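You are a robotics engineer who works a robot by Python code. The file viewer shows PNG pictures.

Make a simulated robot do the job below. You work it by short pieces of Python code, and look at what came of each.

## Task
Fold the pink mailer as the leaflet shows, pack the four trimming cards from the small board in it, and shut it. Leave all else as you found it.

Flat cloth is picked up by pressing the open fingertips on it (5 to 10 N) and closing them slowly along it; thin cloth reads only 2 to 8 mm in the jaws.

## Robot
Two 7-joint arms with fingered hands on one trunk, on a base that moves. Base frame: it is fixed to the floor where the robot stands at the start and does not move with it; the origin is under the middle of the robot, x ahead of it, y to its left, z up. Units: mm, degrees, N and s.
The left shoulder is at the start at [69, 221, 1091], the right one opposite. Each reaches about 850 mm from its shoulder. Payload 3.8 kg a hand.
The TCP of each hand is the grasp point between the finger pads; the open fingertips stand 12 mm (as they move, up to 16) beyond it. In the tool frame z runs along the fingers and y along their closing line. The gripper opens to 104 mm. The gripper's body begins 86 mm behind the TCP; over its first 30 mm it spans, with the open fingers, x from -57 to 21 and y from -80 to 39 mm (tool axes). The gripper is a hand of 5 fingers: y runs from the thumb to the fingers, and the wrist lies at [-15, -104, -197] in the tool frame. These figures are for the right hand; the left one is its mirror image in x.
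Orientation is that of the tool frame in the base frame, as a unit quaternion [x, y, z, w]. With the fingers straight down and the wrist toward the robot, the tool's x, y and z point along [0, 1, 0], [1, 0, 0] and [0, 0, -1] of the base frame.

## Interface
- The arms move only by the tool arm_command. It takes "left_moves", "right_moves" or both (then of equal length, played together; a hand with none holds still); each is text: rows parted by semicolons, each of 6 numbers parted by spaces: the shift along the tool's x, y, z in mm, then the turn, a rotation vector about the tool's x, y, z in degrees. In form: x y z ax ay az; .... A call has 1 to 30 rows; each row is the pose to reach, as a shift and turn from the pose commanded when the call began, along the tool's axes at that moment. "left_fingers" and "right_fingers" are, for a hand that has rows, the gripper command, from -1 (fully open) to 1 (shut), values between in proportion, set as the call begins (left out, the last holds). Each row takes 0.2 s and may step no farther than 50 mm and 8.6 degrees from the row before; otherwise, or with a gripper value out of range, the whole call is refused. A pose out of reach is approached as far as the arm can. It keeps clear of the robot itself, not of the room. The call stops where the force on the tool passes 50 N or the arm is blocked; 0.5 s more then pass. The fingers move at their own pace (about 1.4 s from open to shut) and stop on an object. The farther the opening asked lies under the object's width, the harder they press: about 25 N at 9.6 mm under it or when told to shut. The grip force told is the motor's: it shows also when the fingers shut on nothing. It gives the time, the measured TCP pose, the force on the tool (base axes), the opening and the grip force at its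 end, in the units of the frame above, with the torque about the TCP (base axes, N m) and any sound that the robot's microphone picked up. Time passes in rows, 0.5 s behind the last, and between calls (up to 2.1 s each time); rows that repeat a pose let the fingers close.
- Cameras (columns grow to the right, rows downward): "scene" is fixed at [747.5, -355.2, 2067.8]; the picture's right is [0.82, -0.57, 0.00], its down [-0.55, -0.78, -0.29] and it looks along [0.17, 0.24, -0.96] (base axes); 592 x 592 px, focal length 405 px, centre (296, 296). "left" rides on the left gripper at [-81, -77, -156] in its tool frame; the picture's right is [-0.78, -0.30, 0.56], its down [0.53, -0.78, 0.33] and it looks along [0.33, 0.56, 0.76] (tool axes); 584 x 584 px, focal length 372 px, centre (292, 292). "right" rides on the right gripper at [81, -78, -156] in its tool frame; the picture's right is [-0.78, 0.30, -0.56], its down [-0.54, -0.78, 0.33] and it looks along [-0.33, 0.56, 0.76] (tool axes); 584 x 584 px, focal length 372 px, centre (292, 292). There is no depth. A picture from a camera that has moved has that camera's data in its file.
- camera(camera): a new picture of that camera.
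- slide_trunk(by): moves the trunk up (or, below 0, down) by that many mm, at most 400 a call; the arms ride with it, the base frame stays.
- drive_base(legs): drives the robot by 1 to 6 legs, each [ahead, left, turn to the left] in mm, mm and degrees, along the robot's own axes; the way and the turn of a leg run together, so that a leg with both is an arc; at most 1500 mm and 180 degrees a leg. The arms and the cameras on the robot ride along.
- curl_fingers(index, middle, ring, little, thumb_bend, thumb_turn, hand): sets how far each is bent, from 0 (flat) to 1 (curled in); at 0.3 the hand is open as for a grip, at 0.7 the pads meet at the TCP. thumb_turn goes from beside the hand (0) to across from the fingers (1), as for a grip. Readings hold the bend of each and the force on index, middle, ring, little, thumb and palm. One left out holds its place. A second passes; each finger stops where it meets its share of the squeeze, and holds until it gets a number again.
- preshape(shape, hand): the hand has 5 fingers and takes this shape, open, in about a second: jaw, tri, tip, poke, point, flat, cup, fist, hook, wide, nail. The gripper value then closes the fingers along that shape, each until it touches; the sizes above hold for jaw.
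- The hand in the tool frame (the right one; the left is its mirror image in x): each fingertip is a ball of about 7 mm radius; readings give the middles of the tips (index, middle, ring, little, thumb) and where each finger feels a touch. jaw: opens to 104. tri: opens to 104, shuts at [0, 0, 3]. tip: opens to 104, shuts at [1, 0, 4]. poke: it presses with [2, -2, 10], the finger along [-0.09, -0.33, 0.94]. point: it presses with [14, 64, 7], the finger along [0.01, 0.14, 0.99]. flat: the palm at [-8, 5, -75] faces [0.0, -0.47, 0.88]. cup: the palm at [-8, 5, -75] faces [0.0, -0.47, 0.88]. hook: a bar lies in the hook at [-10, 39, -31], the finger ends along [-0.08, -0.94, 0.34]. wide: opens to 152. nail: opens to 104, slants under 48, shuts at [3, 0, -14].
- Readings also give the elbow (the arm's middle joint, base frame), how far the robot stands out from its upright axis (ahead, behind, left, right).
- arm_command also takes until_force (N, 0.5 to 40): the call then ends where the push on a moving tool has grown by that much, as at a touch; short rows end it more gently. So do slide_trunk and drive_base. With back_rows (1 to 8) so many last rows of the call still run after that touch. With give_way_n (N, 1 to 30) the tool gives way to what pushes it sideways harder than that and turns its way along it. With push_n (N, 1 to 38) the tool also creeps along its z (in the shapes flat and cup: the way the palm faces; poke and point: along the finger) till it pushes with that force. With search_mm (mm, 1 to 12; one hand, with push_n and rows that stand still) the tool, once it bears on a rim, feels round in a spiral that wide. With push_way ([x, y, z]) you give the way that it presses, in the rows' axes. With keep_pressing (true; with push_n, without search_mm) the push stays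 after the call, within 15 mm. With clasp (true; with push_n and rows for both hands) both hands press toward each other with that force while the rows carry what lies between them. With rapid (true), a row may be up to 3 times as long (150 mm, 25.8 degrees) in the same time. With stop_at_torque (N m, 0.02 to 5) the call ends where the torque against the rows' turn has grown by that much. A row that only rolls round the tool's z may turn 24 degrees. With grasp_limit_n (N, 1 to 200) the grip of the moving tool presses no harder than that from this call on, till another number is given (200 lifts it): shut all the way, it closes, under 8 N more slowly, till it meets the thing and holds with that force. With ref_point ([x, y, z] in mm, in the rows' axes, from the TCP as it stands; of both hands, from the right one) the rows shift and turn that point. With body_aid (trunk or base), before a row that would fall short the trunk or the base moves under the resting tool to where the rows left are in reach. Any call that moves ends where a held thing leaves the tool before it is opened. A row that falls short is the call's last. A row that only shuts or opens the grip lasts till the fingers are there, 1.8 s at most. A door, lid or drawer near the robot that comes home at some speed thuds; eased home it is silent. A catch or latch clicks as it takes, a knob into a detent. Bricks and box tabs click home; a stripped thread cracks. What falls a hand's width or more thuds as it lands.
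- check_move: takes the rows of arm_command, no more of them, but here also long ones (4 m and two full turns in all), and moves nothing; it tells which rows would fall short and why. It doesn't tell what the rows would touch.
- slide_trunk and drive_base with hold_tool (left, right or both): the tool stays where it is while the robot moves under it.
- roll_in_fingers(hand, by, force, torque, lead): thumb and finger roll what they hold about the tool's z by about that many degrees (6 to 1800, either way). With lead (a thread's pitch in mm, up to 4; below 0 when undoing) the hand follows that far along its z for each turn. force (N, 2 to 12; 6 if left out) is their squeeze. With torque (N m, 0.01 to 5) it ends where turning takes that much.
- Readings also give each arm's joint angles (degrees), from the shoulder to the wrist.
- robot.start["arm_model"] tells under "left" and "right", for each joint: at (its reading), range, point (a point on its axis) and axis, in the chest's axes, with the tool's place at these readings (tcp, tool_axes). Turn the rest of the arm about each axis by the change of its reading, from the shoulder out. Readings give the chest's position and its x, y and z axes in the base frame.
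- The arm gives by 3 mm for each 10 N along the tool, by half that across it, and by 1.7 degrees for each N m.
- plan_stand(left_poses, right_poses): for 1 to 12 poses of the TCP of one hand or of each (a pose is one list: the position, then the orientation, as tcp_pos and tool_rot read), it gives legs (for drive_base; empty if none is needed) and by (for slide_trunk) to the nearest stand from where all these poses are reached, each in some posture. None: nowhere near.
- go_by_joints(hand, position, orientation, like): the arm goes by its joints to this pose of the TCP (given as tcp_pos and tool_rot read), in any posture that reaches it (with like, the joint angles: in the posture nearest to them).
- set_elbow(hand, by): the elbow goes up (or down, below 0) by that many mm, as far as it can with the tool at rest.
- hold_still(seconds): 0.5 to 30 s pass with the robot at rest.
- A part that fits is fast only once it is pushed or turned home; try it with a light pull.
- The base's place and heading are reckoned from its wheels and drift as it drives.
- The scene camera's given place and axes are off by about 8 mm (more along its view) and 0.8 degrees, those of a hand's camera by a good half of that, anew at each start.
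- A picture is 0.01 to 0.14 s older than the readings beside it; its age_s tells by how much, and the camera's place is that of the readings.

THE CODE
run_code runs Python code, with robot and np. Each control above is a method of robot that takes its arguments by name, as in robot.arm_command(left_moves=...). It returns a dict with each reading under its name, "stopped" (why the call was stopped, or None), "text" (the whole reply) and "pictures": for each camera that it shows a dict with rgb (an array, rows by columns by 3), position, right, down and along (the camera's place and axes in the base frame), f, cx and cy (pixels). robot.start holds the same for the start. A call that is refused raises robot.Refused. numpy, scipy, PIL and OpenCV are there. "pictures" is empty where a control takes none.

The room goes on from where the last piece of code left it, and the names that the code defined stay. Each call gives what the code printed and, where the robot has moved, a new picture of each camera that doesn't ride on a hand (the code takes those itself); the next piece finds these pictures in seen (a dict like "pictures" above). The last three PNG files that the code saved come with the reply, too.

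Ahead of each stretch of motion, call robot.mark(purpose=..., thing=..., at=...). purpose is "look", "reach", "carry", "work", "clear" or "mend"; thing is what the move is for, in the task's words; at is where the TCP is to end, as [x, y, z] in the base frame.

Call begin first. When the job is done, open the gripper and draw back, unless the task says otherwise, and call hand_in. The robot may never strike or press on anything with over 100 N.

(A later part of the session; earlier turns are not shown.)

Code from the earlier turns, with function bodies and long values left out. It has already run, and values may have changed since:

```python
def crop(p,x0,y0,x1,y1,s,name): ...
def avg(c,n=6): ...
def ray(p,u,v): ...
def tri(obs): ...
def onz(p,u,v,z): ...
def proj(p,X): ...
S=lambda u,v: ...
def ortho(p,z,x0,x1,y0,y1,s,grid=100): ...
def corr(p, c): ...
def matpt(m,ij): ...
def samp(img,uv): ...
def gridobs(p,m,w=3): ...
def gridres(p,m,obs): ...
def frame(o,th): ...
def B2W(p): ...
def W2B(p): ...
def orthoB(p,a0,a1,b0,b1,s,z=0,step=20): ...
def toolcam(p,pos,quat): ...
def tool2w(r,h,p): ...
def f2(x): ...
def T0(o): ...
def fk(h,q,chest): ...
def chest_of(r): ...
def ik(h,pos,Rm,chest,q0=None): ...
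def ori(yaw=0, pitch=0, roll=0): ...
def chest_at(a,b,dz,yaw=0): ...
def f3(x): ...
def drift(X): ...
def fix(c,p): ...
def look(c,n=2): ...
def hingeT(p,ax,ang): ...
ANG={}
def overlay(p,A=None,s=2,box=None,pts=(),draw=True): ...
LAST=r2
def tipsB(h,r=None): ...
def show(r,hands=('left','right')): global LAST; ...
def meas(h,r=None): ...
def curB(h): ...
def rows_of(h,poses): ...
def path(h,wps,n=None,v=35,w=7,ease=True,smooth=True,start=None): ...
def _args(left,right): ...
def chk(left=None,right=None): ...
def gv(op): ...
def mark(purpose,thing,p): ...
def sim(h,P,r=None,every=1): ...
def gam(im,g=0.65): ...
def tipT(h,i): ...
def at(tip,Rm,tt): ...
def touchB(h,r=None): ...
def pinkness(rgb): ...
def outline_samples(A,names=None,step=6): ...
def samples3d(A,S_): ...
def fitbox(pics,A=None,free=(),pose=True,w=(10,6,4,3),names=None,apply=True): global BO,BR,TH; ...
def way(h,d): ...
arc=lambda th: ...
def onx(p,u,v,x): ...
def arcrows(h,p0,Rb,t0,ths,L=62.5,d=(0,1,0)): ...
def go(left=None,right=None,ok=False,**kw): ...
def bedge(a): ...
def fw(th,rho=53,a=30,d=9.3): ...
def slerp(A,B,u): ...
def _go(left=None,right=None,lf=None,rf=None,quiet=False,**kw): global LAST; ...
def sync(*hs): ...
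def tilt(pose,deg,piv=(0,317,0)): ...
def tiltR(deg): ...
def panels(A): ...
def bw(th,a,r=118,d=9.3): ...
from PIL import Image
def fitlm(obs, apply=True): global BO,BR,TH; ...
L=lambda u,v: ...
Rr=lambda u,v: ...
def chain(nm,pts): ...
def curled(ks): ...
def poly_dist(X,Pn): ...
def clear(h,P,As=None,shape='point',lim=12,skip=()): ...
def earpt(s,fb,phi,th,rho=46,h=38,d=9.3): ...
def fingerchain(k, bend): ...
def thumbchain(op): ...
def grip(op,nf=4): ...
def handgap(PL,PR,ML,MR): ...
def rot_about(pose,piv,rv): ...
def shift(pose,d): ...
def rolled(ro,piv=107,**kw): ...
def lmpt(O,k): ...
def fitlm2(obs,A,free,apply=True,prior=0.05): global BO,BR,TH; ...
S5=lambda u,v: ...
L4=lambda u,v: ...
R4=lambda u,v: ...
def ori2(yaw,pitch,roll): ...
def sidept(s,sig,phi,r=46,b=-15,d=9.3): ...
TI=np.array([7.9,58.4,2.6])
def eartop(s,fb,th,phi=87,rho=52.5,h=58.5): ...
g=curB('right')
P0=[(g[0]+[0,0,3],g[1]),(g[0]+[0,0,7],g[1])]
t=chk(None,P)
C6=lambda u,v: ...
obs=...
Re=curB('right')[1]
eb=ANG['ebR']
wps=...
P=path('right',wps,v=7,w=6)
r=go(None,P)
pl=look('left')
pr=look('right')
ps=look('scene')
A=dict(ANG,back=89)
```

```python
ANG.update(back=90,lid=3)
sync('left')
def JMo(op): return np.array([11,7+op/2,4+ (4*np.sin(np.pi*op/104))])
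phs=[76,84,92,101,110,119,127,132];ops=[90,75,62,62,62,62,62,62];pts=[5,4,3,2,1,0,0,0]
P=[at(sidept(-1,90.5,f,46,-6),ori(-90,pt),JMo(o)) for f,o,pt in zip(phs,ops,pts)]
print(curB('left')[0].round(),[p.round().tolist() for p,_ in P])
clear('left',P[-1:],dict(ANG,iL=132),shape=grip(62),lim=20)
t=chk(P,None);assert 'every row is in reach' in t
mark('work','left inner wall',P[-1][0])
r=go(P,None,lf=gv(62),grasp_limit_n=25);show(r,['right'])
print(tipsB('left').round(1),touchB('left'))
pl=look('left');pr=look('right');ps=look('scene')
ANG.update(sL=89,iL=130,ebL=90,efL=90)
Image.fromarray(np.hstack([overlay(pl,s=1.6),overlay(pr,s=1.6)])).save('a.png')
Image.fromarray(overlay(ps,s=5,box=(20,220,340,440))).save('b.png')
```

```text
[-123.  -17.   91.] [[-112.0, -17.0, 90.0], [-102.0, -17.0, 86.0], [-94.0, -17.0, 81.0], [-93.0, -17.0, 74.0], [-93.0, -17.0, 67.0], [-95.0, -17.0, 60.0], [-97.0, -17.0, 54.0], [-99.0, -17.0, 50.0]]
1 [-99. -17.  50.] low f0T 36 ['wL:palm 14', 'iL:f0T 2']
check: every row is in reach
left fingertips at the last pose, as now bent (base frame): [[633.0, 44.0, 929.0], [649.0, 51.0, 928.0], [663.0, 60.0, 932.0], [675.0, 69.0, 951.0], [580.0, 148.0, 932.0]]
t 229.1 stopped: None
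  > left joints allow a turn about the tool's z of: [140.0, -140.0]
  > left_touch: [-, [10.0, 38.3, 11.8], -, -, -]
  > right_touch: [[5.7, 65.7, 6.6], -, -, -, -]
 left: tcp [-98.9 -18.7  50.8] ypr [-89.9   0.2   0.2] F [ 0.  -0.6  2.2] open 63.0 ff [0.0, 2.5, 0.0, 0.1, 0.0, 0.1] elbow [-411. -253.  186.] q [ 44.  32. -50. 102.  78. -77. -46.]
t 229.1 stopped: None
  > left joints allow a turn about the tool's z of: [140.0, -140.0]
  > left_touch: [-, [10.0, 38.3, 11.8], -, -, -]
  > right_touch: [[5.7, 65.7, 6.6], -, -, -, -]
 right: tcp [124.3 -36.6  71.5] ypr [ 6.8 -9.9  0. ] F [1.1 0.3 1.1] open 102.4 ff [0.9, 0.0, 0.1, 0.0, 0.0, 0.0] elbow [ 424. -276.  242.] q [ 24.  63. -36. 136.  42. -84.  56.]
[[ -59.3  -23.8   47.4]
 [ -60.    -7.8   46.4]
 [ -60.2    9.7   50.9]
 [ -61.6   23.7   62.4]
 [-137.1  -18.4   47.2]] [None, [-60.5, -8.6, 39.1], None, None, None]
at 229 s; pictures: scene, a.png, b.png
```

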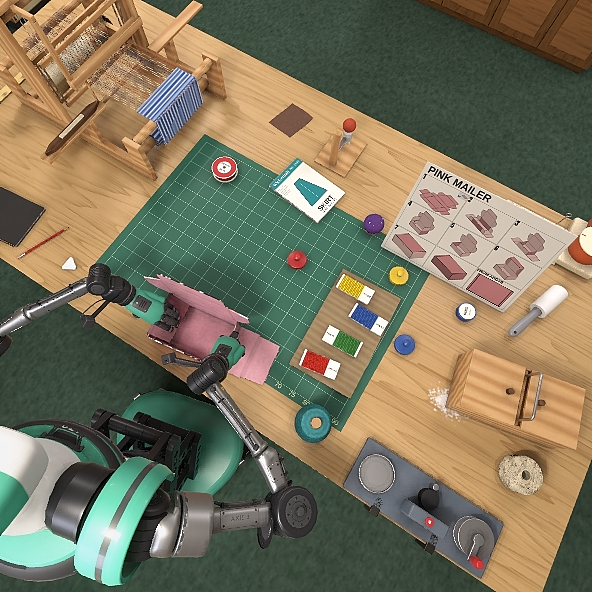

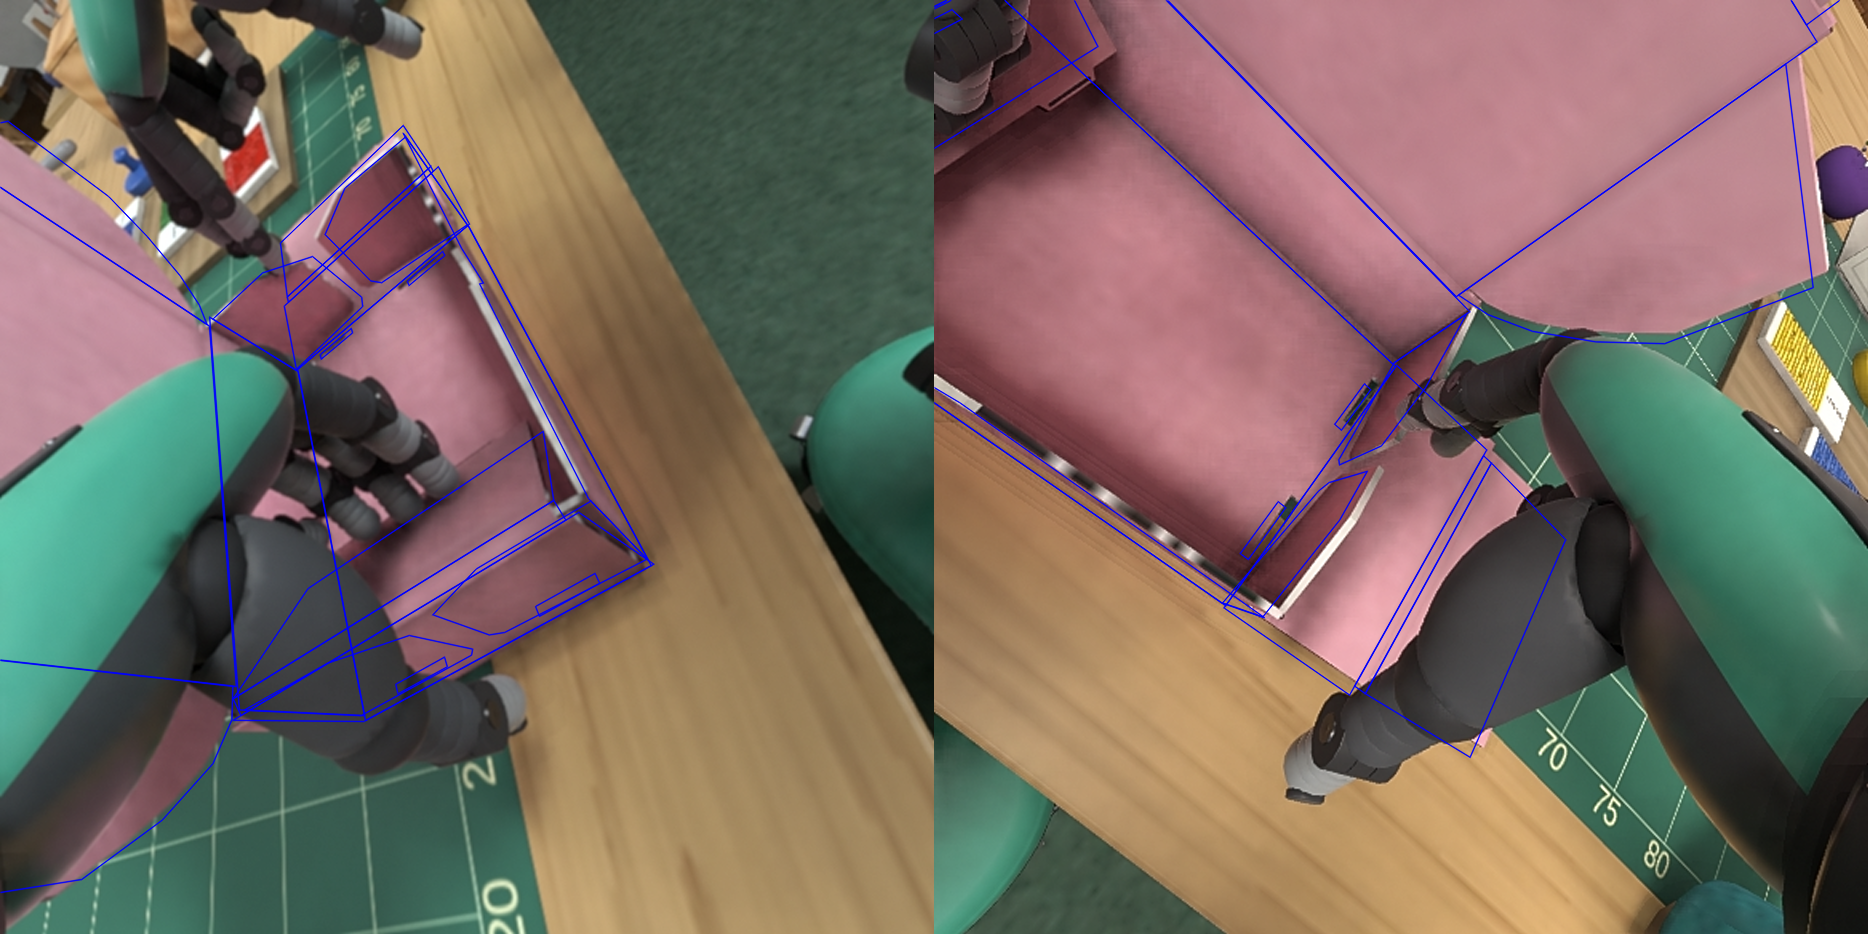

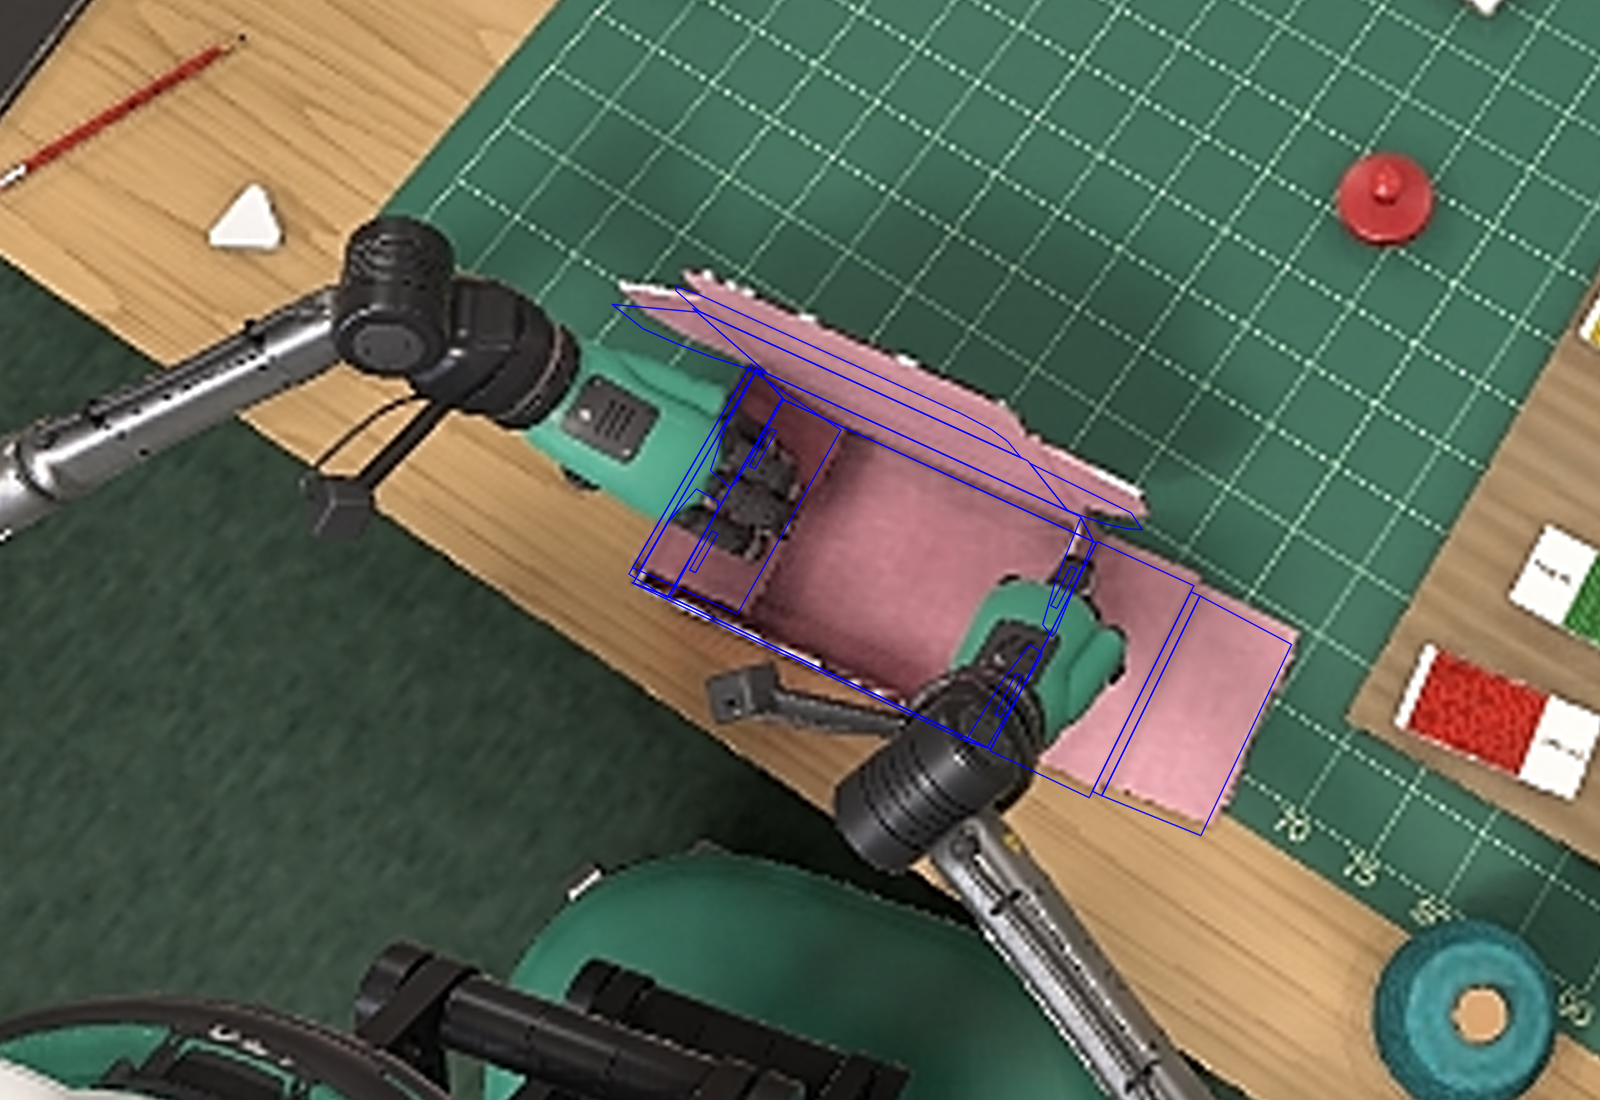

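```python
Rz=ori(-90,0)
P=[(np.array(p,float),Rz) for p in [(-100,-17,42),(-101.5,-16.5,34),(-102.5,-16,29),(-103,-16,27),(-103,-16,26.5)]]
mark('work','left inner wall',P[-1][0])
r=go(P,None,lf=1);print(r['text']);show(r,['right'])
print(tipsB('left').round(1),touchB('left'))
pl=look('left');pr=look('right');ps=look('scene')
ANG.update(sL=90,iL=180)
Image.fromarray(np.hstack([overlay(pl,s=1.6,draw=False),overlay(pr,s=1.6,draw=False)])).save('a.png')
Image.fromarray(overlay(ps,s=5,box=(20,220,340,440))).save('b.png')
```

```text
t 230.7 stopped: None
  > left joints allow a turn about the tool's z of: [140.0, -150.0]
  > left_touch: [[-6.5, 33.4, 7.4], -, [27.0, 29.8, 2.7], -, -]
  > right_touch: [[5.6, 65.0, 7.3], -, -, -, -]
 left: tcp [-102.4  -17.5   27. ] ypr [-90.   -0.1   0. ] F [ 2.  -0.2  2.7] open 49.6 ff [0.6, 0.1, 1.4, 0.1, 0.0, 0.0] elbow [-411. -259.  182.] q [ 42.  32. -51.  99.  77. -76. -48.]
time_s: 230.7
left_tcp_pos: [609.3, 100.3, 909.4]
left_tool_rot: [0.966, 0.259, 0.0, -0.001]
left_wrist_force: [0.8, -1.8, 2.7]
left_wrist_torque: [-0.09, -0.06, -0.01]
left_opening: 49.6
left_gripper_force: 0.0
left_shape: jaw
left_bend: [0.46, 0.45, 0.5, 0.57, 0.53, 1.0]
left_finger forces: [0.6, 0.1, 1.4, 0.1, 0.0, 0.0]
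left_fingertips: [[-5.2, 39.5, 3.5], [10.8, 38.9, 4.6], [27.8, 34.5, -0.8], [43.4, 25.6, -12.0], [-0.2, -24.6, 4.0]]
left_touch: [[-6.5, 33.4, 7.4], -, [27.0, 29.8, 2.7], -, -]
left_joint angles: [42.1, 32.0, -50.8, 99.2, 77.1, -75.7, -48.4]
left_elbow: [246.0, 247.0, 1064.7]
right_tcp_pos: [706.1, -105.6, 953.8]
right_tool_rot: [0.446, 0.891, -0.077, -0.039]
right_wrist_force: [0.9, 0.8, 0.2]
right_wrist_torque: [0.05, 0.01, 0.02]
right_opening: 102.8
right_gripper_force: 0.1
right_shape: tri
right_bend: [0.3, 0.3, 0.95, 0.96, 0.3, 0.97]
right_finger forces: [0.4, 0.0, 0.1, 0.1, 0.0, 0.1]
right_fingertips: [[8.4, 58.2, 3.0], [-9.0, 59.7, 3.7], [-24.5, -7.0, -54.9], [-36.2, -8.2, -61.8], [0.3, -59.0, 2.3]]
right_touch: [[5.6, 65.0, 7.3], -, -, -, -]
right_joint angles: [23.8, 63.2, -36.1, 136.2, 41.5, -84.0, 55.5]
right_elbow: [648.9, -484.9, 1123.9]
left joints allow a turn about the tool's z of: [140.0, -150.0]
trunk travel left (down, up): [-325.0, 131.0]
robot x, y, heading: [290.7, -161.2, 36.0]
stands out: [490.0, 393.0, 434.0, 550.0]
chest position: [279.7, -169.8, 1253.7]
chest axes: [[0.8092, 0.5857, -0.0465], [-0.5863, 0.8101, 0.0002], [0.0378, 0.0271, 0.9989]]
t 230.7 stopped: None
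  > left joints allow a turn about the tool's z of: [140.0, -150.0]
  > left_touch: [[-6.5, 33.4, 7.4], -, [27.0, 29.8, 2.7], -, -]
  > right_touch: [[5.6, 65.0, 7.3], -, -, -, -]
 right: tcp [124.3 -36.5  71.4] ypr [ 6.8 -9.9  0. ] F [-0.2  1.2  0.2] open 102.8 ff [0.4, 0.0, 0.1, 0.1, 0.0, 0.1] elbow [ 424. -276.  242.] q [ 24.  63. -36. 136.  42. -84.  56.]
[[ -62.9  -22.7   23.4]
 [ -63.5   -6.7   22.3]
 [ -67.9   10.3   27.7]
 [ -76.8   25.9   39. ]
 [-127.   -17.7   23. ]] [[-69.0, -24.0, 19.5], None, [-72.6, 9.5, 24.3], None, None]
at 231 s; pictures: scene, a.png, b.png
```

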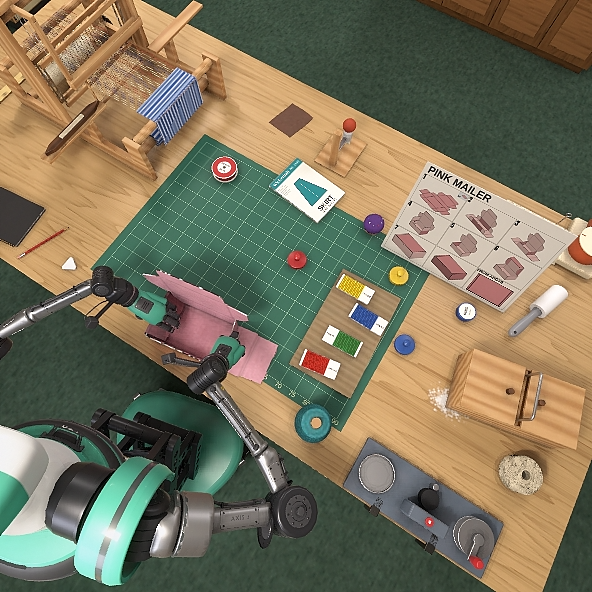

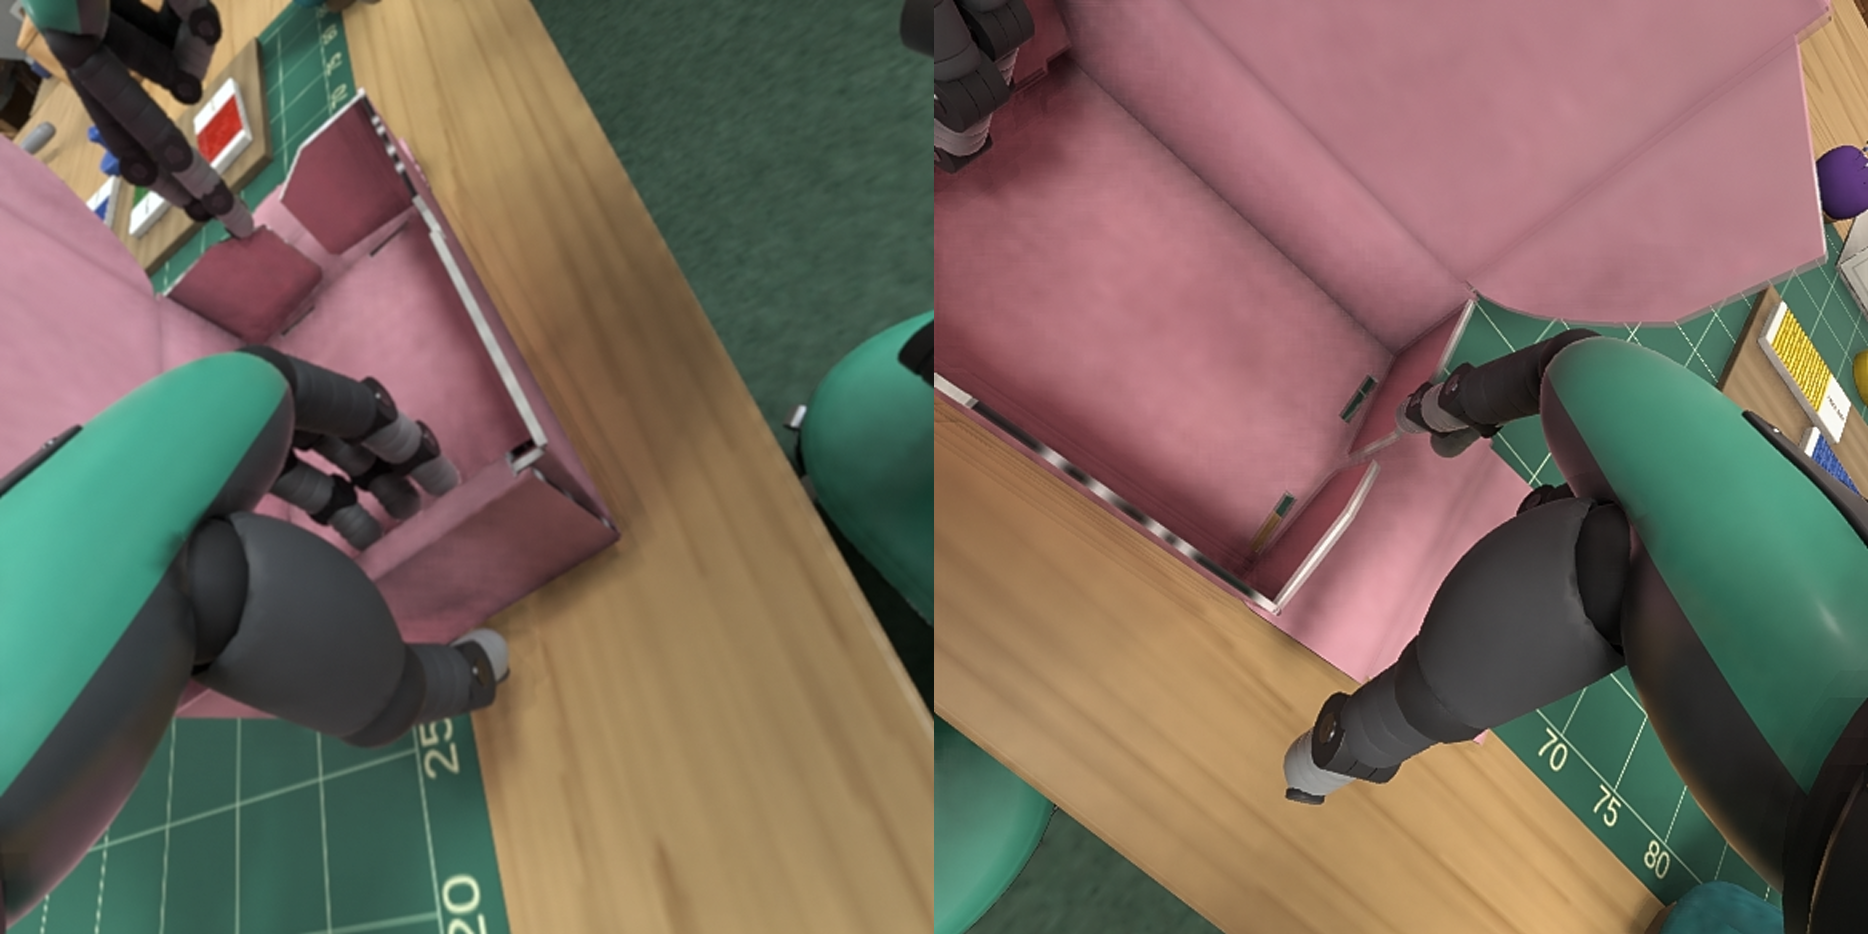

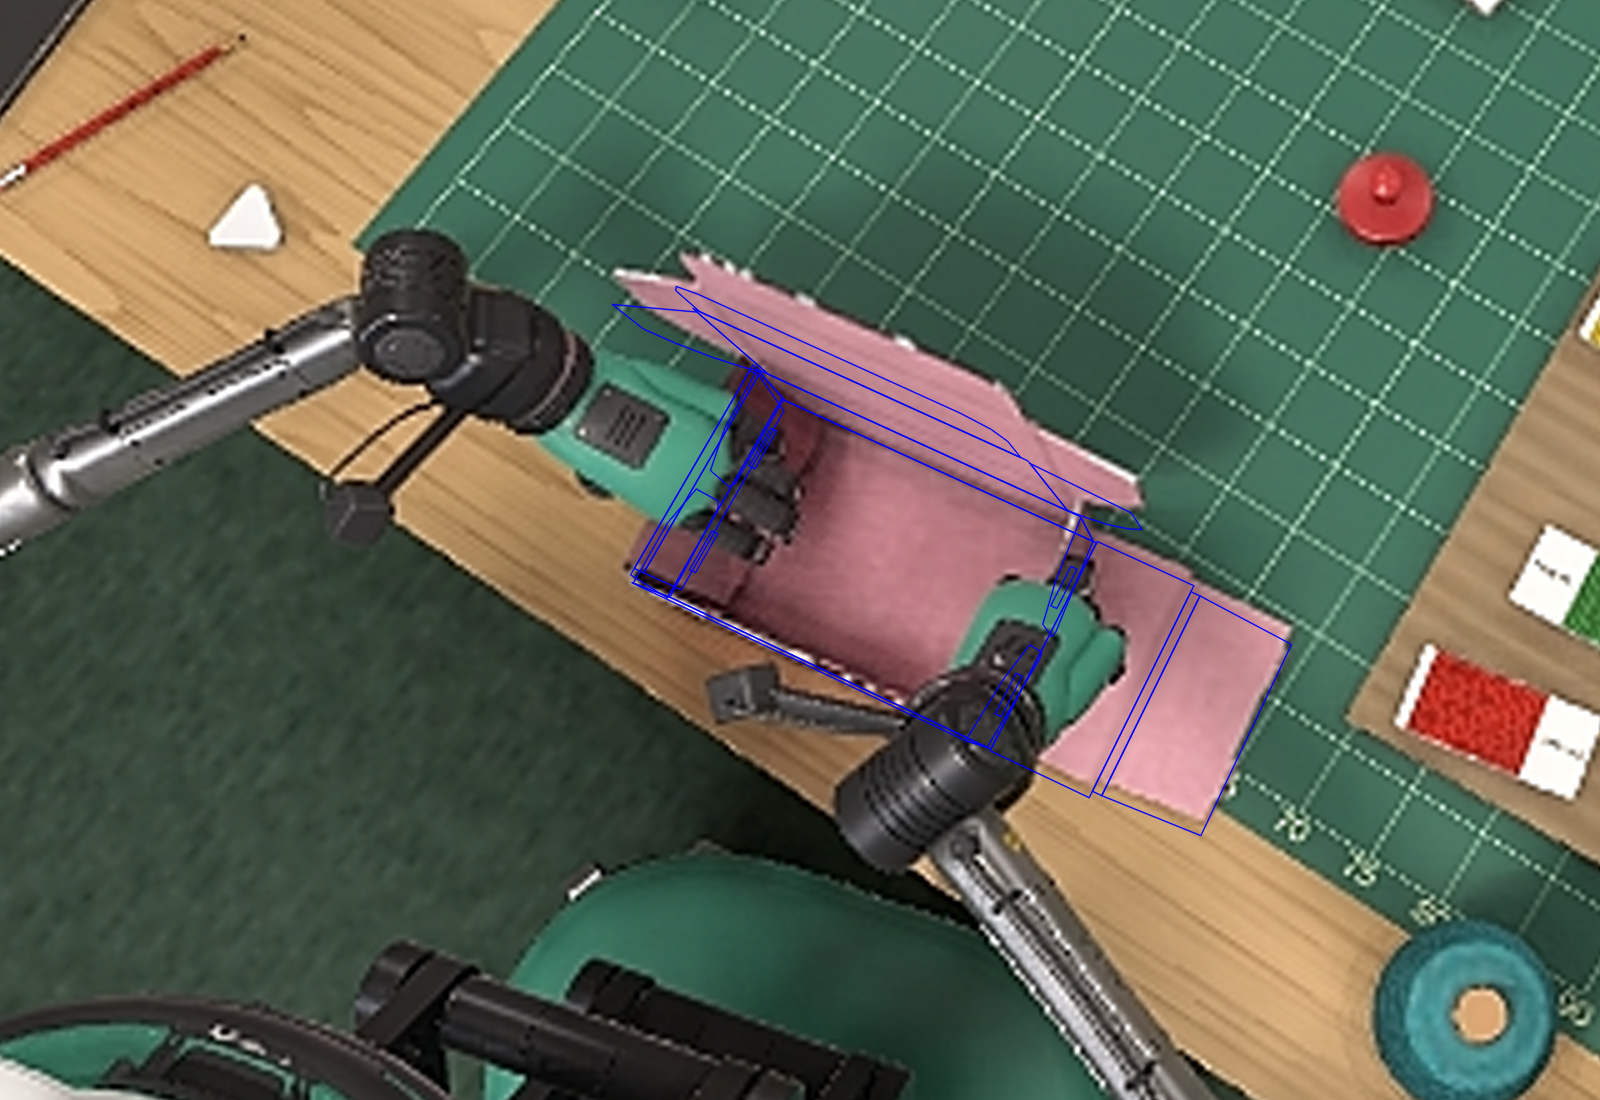

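```python
r=robot.camera(camera='left');print(r['text'][:1500])
pl=look('left');pr=look('right');ps=look('scene')
Image.fromarray(np.hstack([overlay(pl,s=1.6,draw=False),overlay(pr,s=1.6,draw=False)])).save('a.png')
```

```text
taken
at 231 s; pictures: a.png
```

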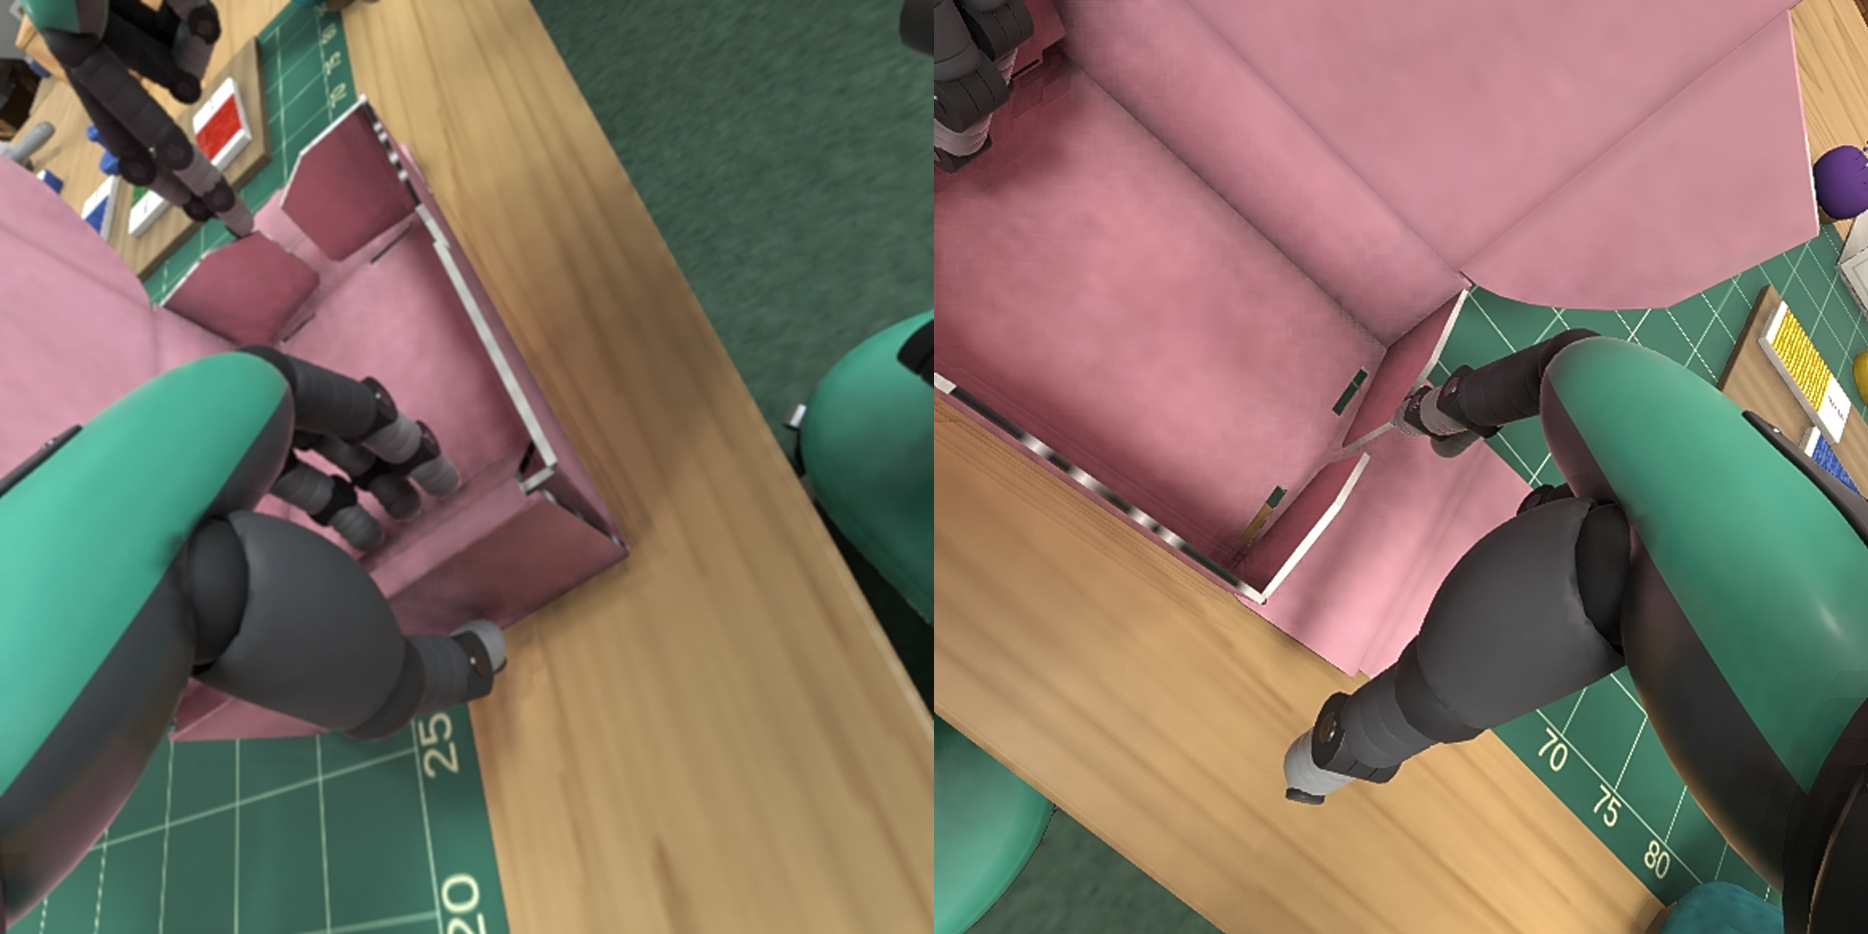

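```python
r=go([curB('left')]*4,None,lf=1);print([l for l in r['text'].split('\n') if 'ound' in l or 'click' in l],r['left_fingertips'],r['left_gripper_force']);show(r,['right'])
print(tipsB('left').round(1),touchB('left'))
pl=look('left');pr=look('right');ps=look('scene')
Image.fromarray(np.hstack([overlay(pl,s=1.6,draw=False),overlay(pr,s=1.6,draw=False)])).save('a.png')
Image.fromarray(overlay(ps,s=5,box=(20,220,340,440))).save('b.png')
```

```text
t 233.1 stopped: None
  > left joints allow a turn about the tool's z of: [140.0, -150.0]
  > left_mean force: [-0.17, 0.14, 0.24]
  > left_touch: [[-5.9, 21.1, 3.3], [11.1, 19.8, 3.6], [27.4, 18.8, 1.3], -, [0.1, 2.4, 0.3]]
  > right_mean force: [-0.38, -0.1, -0.07]
 left: tcp [-104.3  -18.2   26.4] ypr [-90.   -0.2  -0.2] F [-0.3 -1.   0.8] open 27.8 ff [6.2, 1.1, 0.8, 0.1, 8.9, 0.0] elbow [-412. -260.  181.] q [ 42.  32. -51. 100.  77. -76. -48.]
[] [[-6.3, 25.8, 3.2], [10.9, 26.0, 3.2], [27.9, 25.4, -0.6], [40.8, 33.9, -12.1], [-0.5, -4.0, 0.2]] 20.0
t 233.1 stopped: None
  > left joints allow a turn about the tool's z of: [140.0, -150.0]
  > left_mean force: [-0.17, 0.14, 0.24]
  > left_touch: [[-5.9, 21.1, 3.3], [11.1, 19.8, 3.6], [27.4, 18.8, 1.3], -, [0.1, 2.4, 0.3]]
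  > right_mean force: [-0.38, -0.1, -0.07]
 right: tcp [124.1 -36.4  71.3] ypr [  6.8 -10.1   0.1] F [ 0.2 -0.4 -0.8] open 102.7 ff [0.0, 0.1, 0.1, 0.0, 0.0, 0.0] elbow [ 424. -276.  242.] q [ 24.  63. -36. 136.  42. -84.  56.]
[[ -78.5  -24.4   23.1]
 [ -78.3   -7.2   23.1]
 [ -78.9    9.8   26.8]
 [ -70.4   22.7   38.3]
 [-108.3  -18.7   26.2]] [[-83.2, -24.1, 23.1], [-84.5, -7.1, 22.7], [-85.5, 9.3, 25.0], None, [-101.9, -18.1, 26.1]]
at 233 s; pictures: scene, a.png, b.png
```

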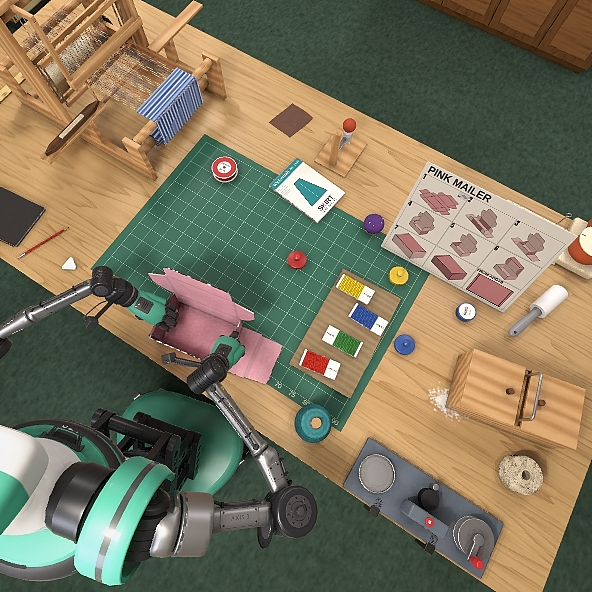

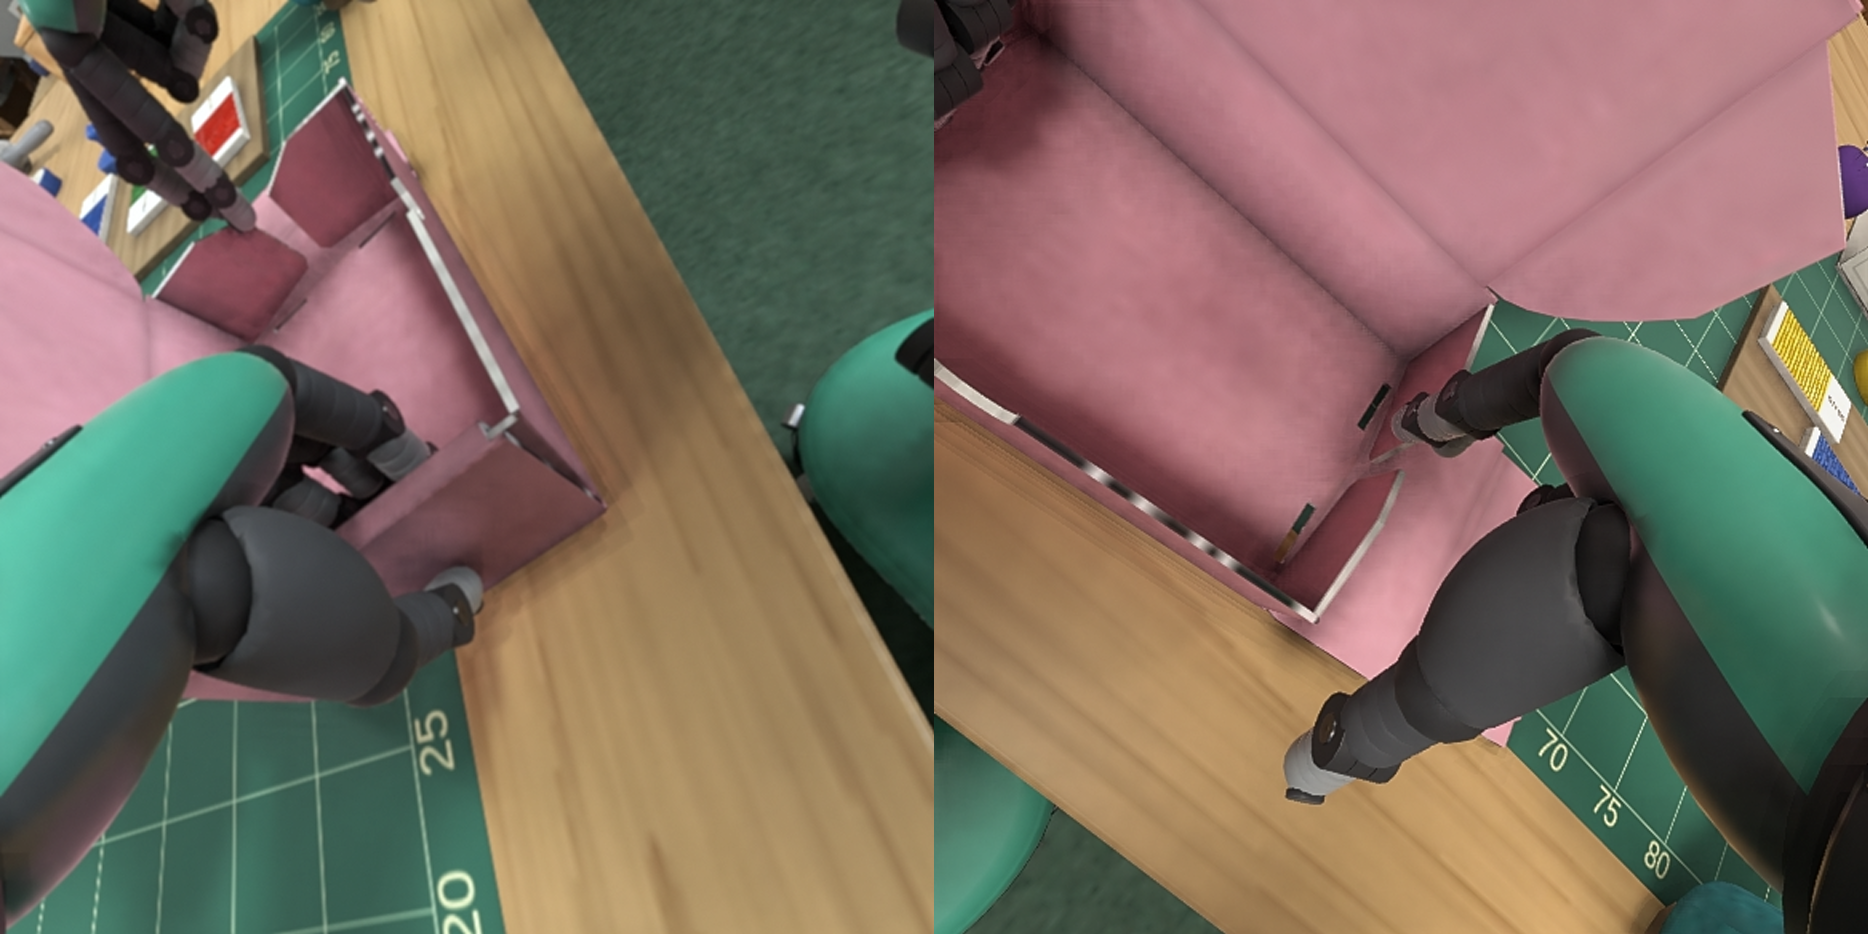

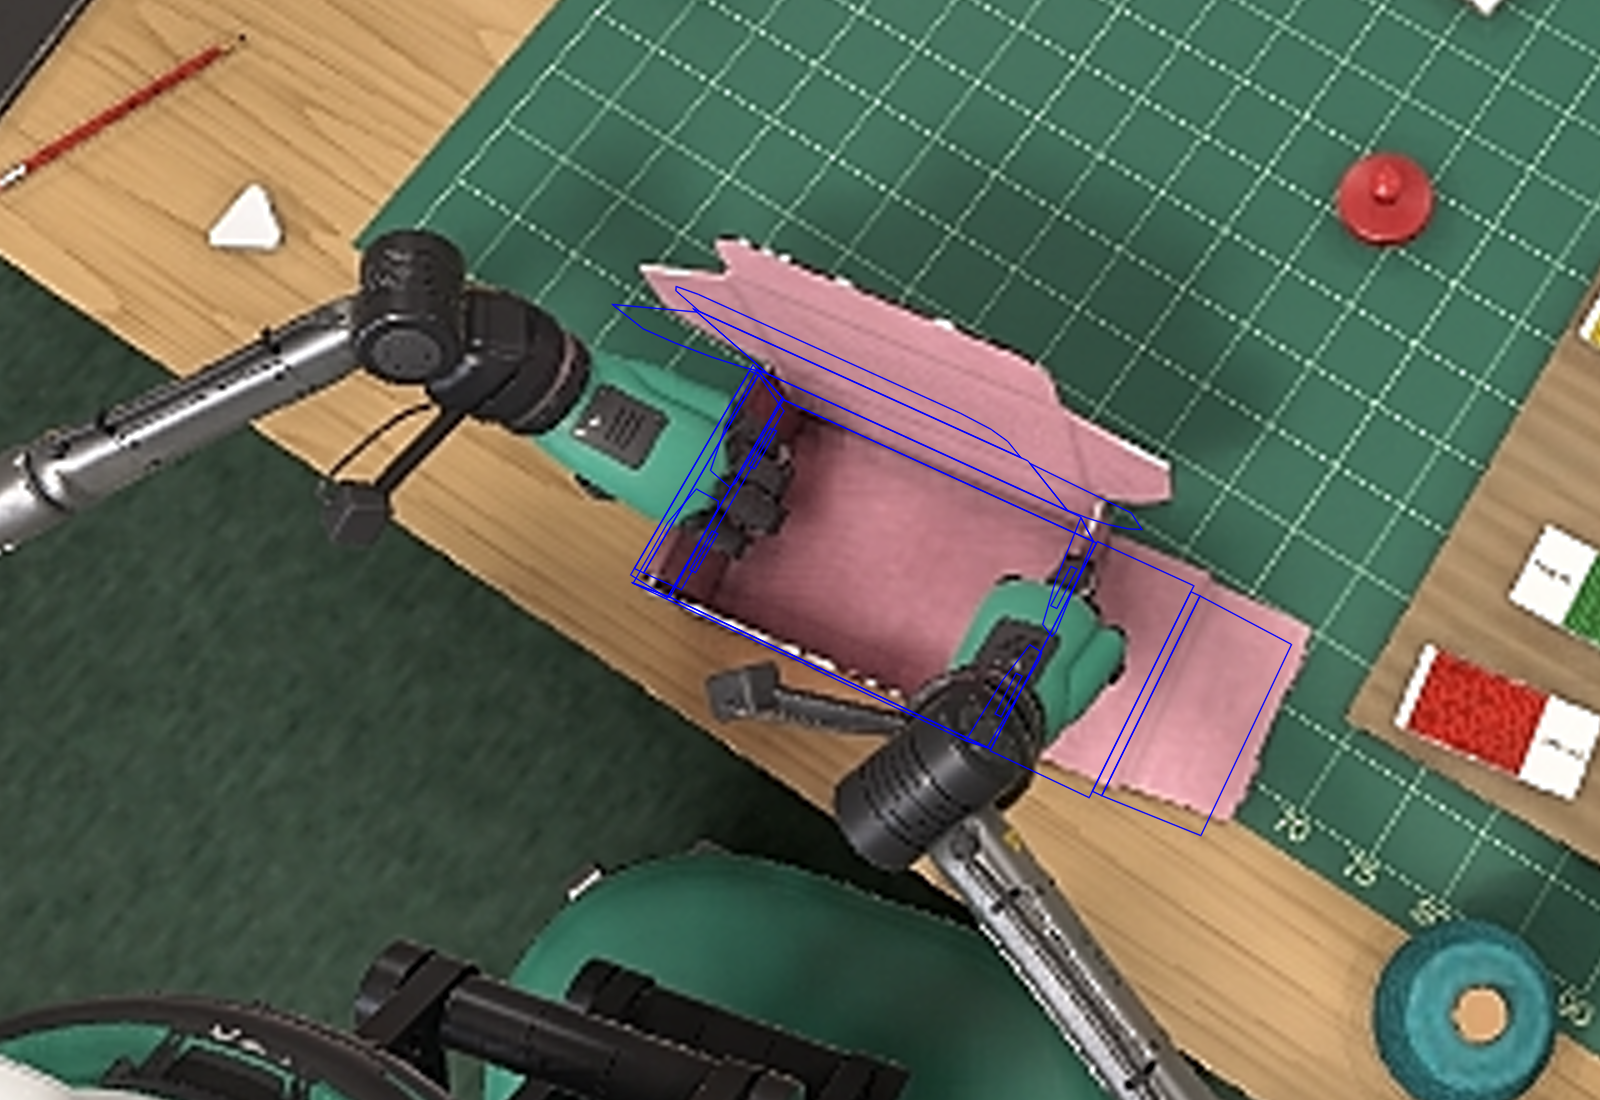

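```python
pr=look('right',4)
Image.fromarray(np.hstack([gam(overlay(pr,s=8,box=(0,0,110,110),draw=False),0.5),gam(overlay(pl,s=8,box=(280,230,390,340),draw=False),0.7)])).save('a.png')
print(LAST['text'])
```

```text
time_s: 233.1
left_tcp_pos: [607.8, 101.6, 908.8]
left_tool_rot: [0.966, 0.259, -0.002, -0.001]
left_wrist_force: [-1.0, -0.2, 0.8]
left_mean force: [-0.17, 0.14, 0.24]
left_wrist_torque: [0.02, -0.01, 0.0]
left_opening: 27.8
left_gripper_force: 20.0
left_shape: jaw
left_bend: [0.56, 0.56, 0.57, 0.51, 0.75, 1.0]
left_finger forces: [6.2, 1.1, 0.8, 0.1, 8.9, 0.0]
left_fingertips: [[-6.3, 25.8, 3.2], [10.9, 26.0, 3.2], [27.9, 25.4, -0.6], [40.8, 33.9, -12.1], [-0.5, -4.0, 0.2]]
left_touch: [[-5.9, 21.1, 3.3], [11.1, 19.8, 3.6], [27.4, 18.8, 1.3], -, [0.1, 2.4, 0.3]]
left_joint angles: [41.9, 32.2, -50.8, 99.5, 77.0, -75.7, -48.3]
left_elbow: [245.1, 247.3, 1063.0]
right_tcp_pos: [706.1, -105.4, 953.7]
right_tool_rot: [0.446, 0.891, -0.078, -0.04]
right_wrist_force: [-0.2, -0.4, -0.8]
right_mean force: [-0.38, -0.1, -0.07]
right_wrist_torque: [0.02, 0.01, -0.01]
right_opening: 102.7
right_gripper_force: 0.0
right_shape: tri
right_bend: [0.32, 0.3, 0.95, 0.96, 0.3, 0.97]
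right_finger forces: [0.0, 0.1, 0.1, 0.0, 0.0, 0.0]
right_fingertips: [[7.7, 55.0, 4.1], [-9.0, 59.7, 3.7], [-24.5, -7.0, -54.9], [-36.2, -8.2, -61.8], [0.3, -59.0, 2.3]]
right_joint angles: [23.8, 63.2, -36.1, 136.1, 41.5, -84.0, 55.5]
right_elbow: [648.9, -484.9, 1123.9]
left joints allow a turn about the tool's z of: [140.0, -150.0]
trunk travel left (down, up): [-325.0, 131.0]
robot x, y, heading: [290.7, -161.2, 36.0]
stands out: [489.0, 393.0, 436.0, 549.0]
chest position: [279.7, -169.4, 1253.7]
chest axes: [[0.8092, 0.5856, -0.0467], [-0.5863, 0.8101, 0.0], [0.0379, 0.0274, 0.9989]]
at 234 s; pictures: a.png
```

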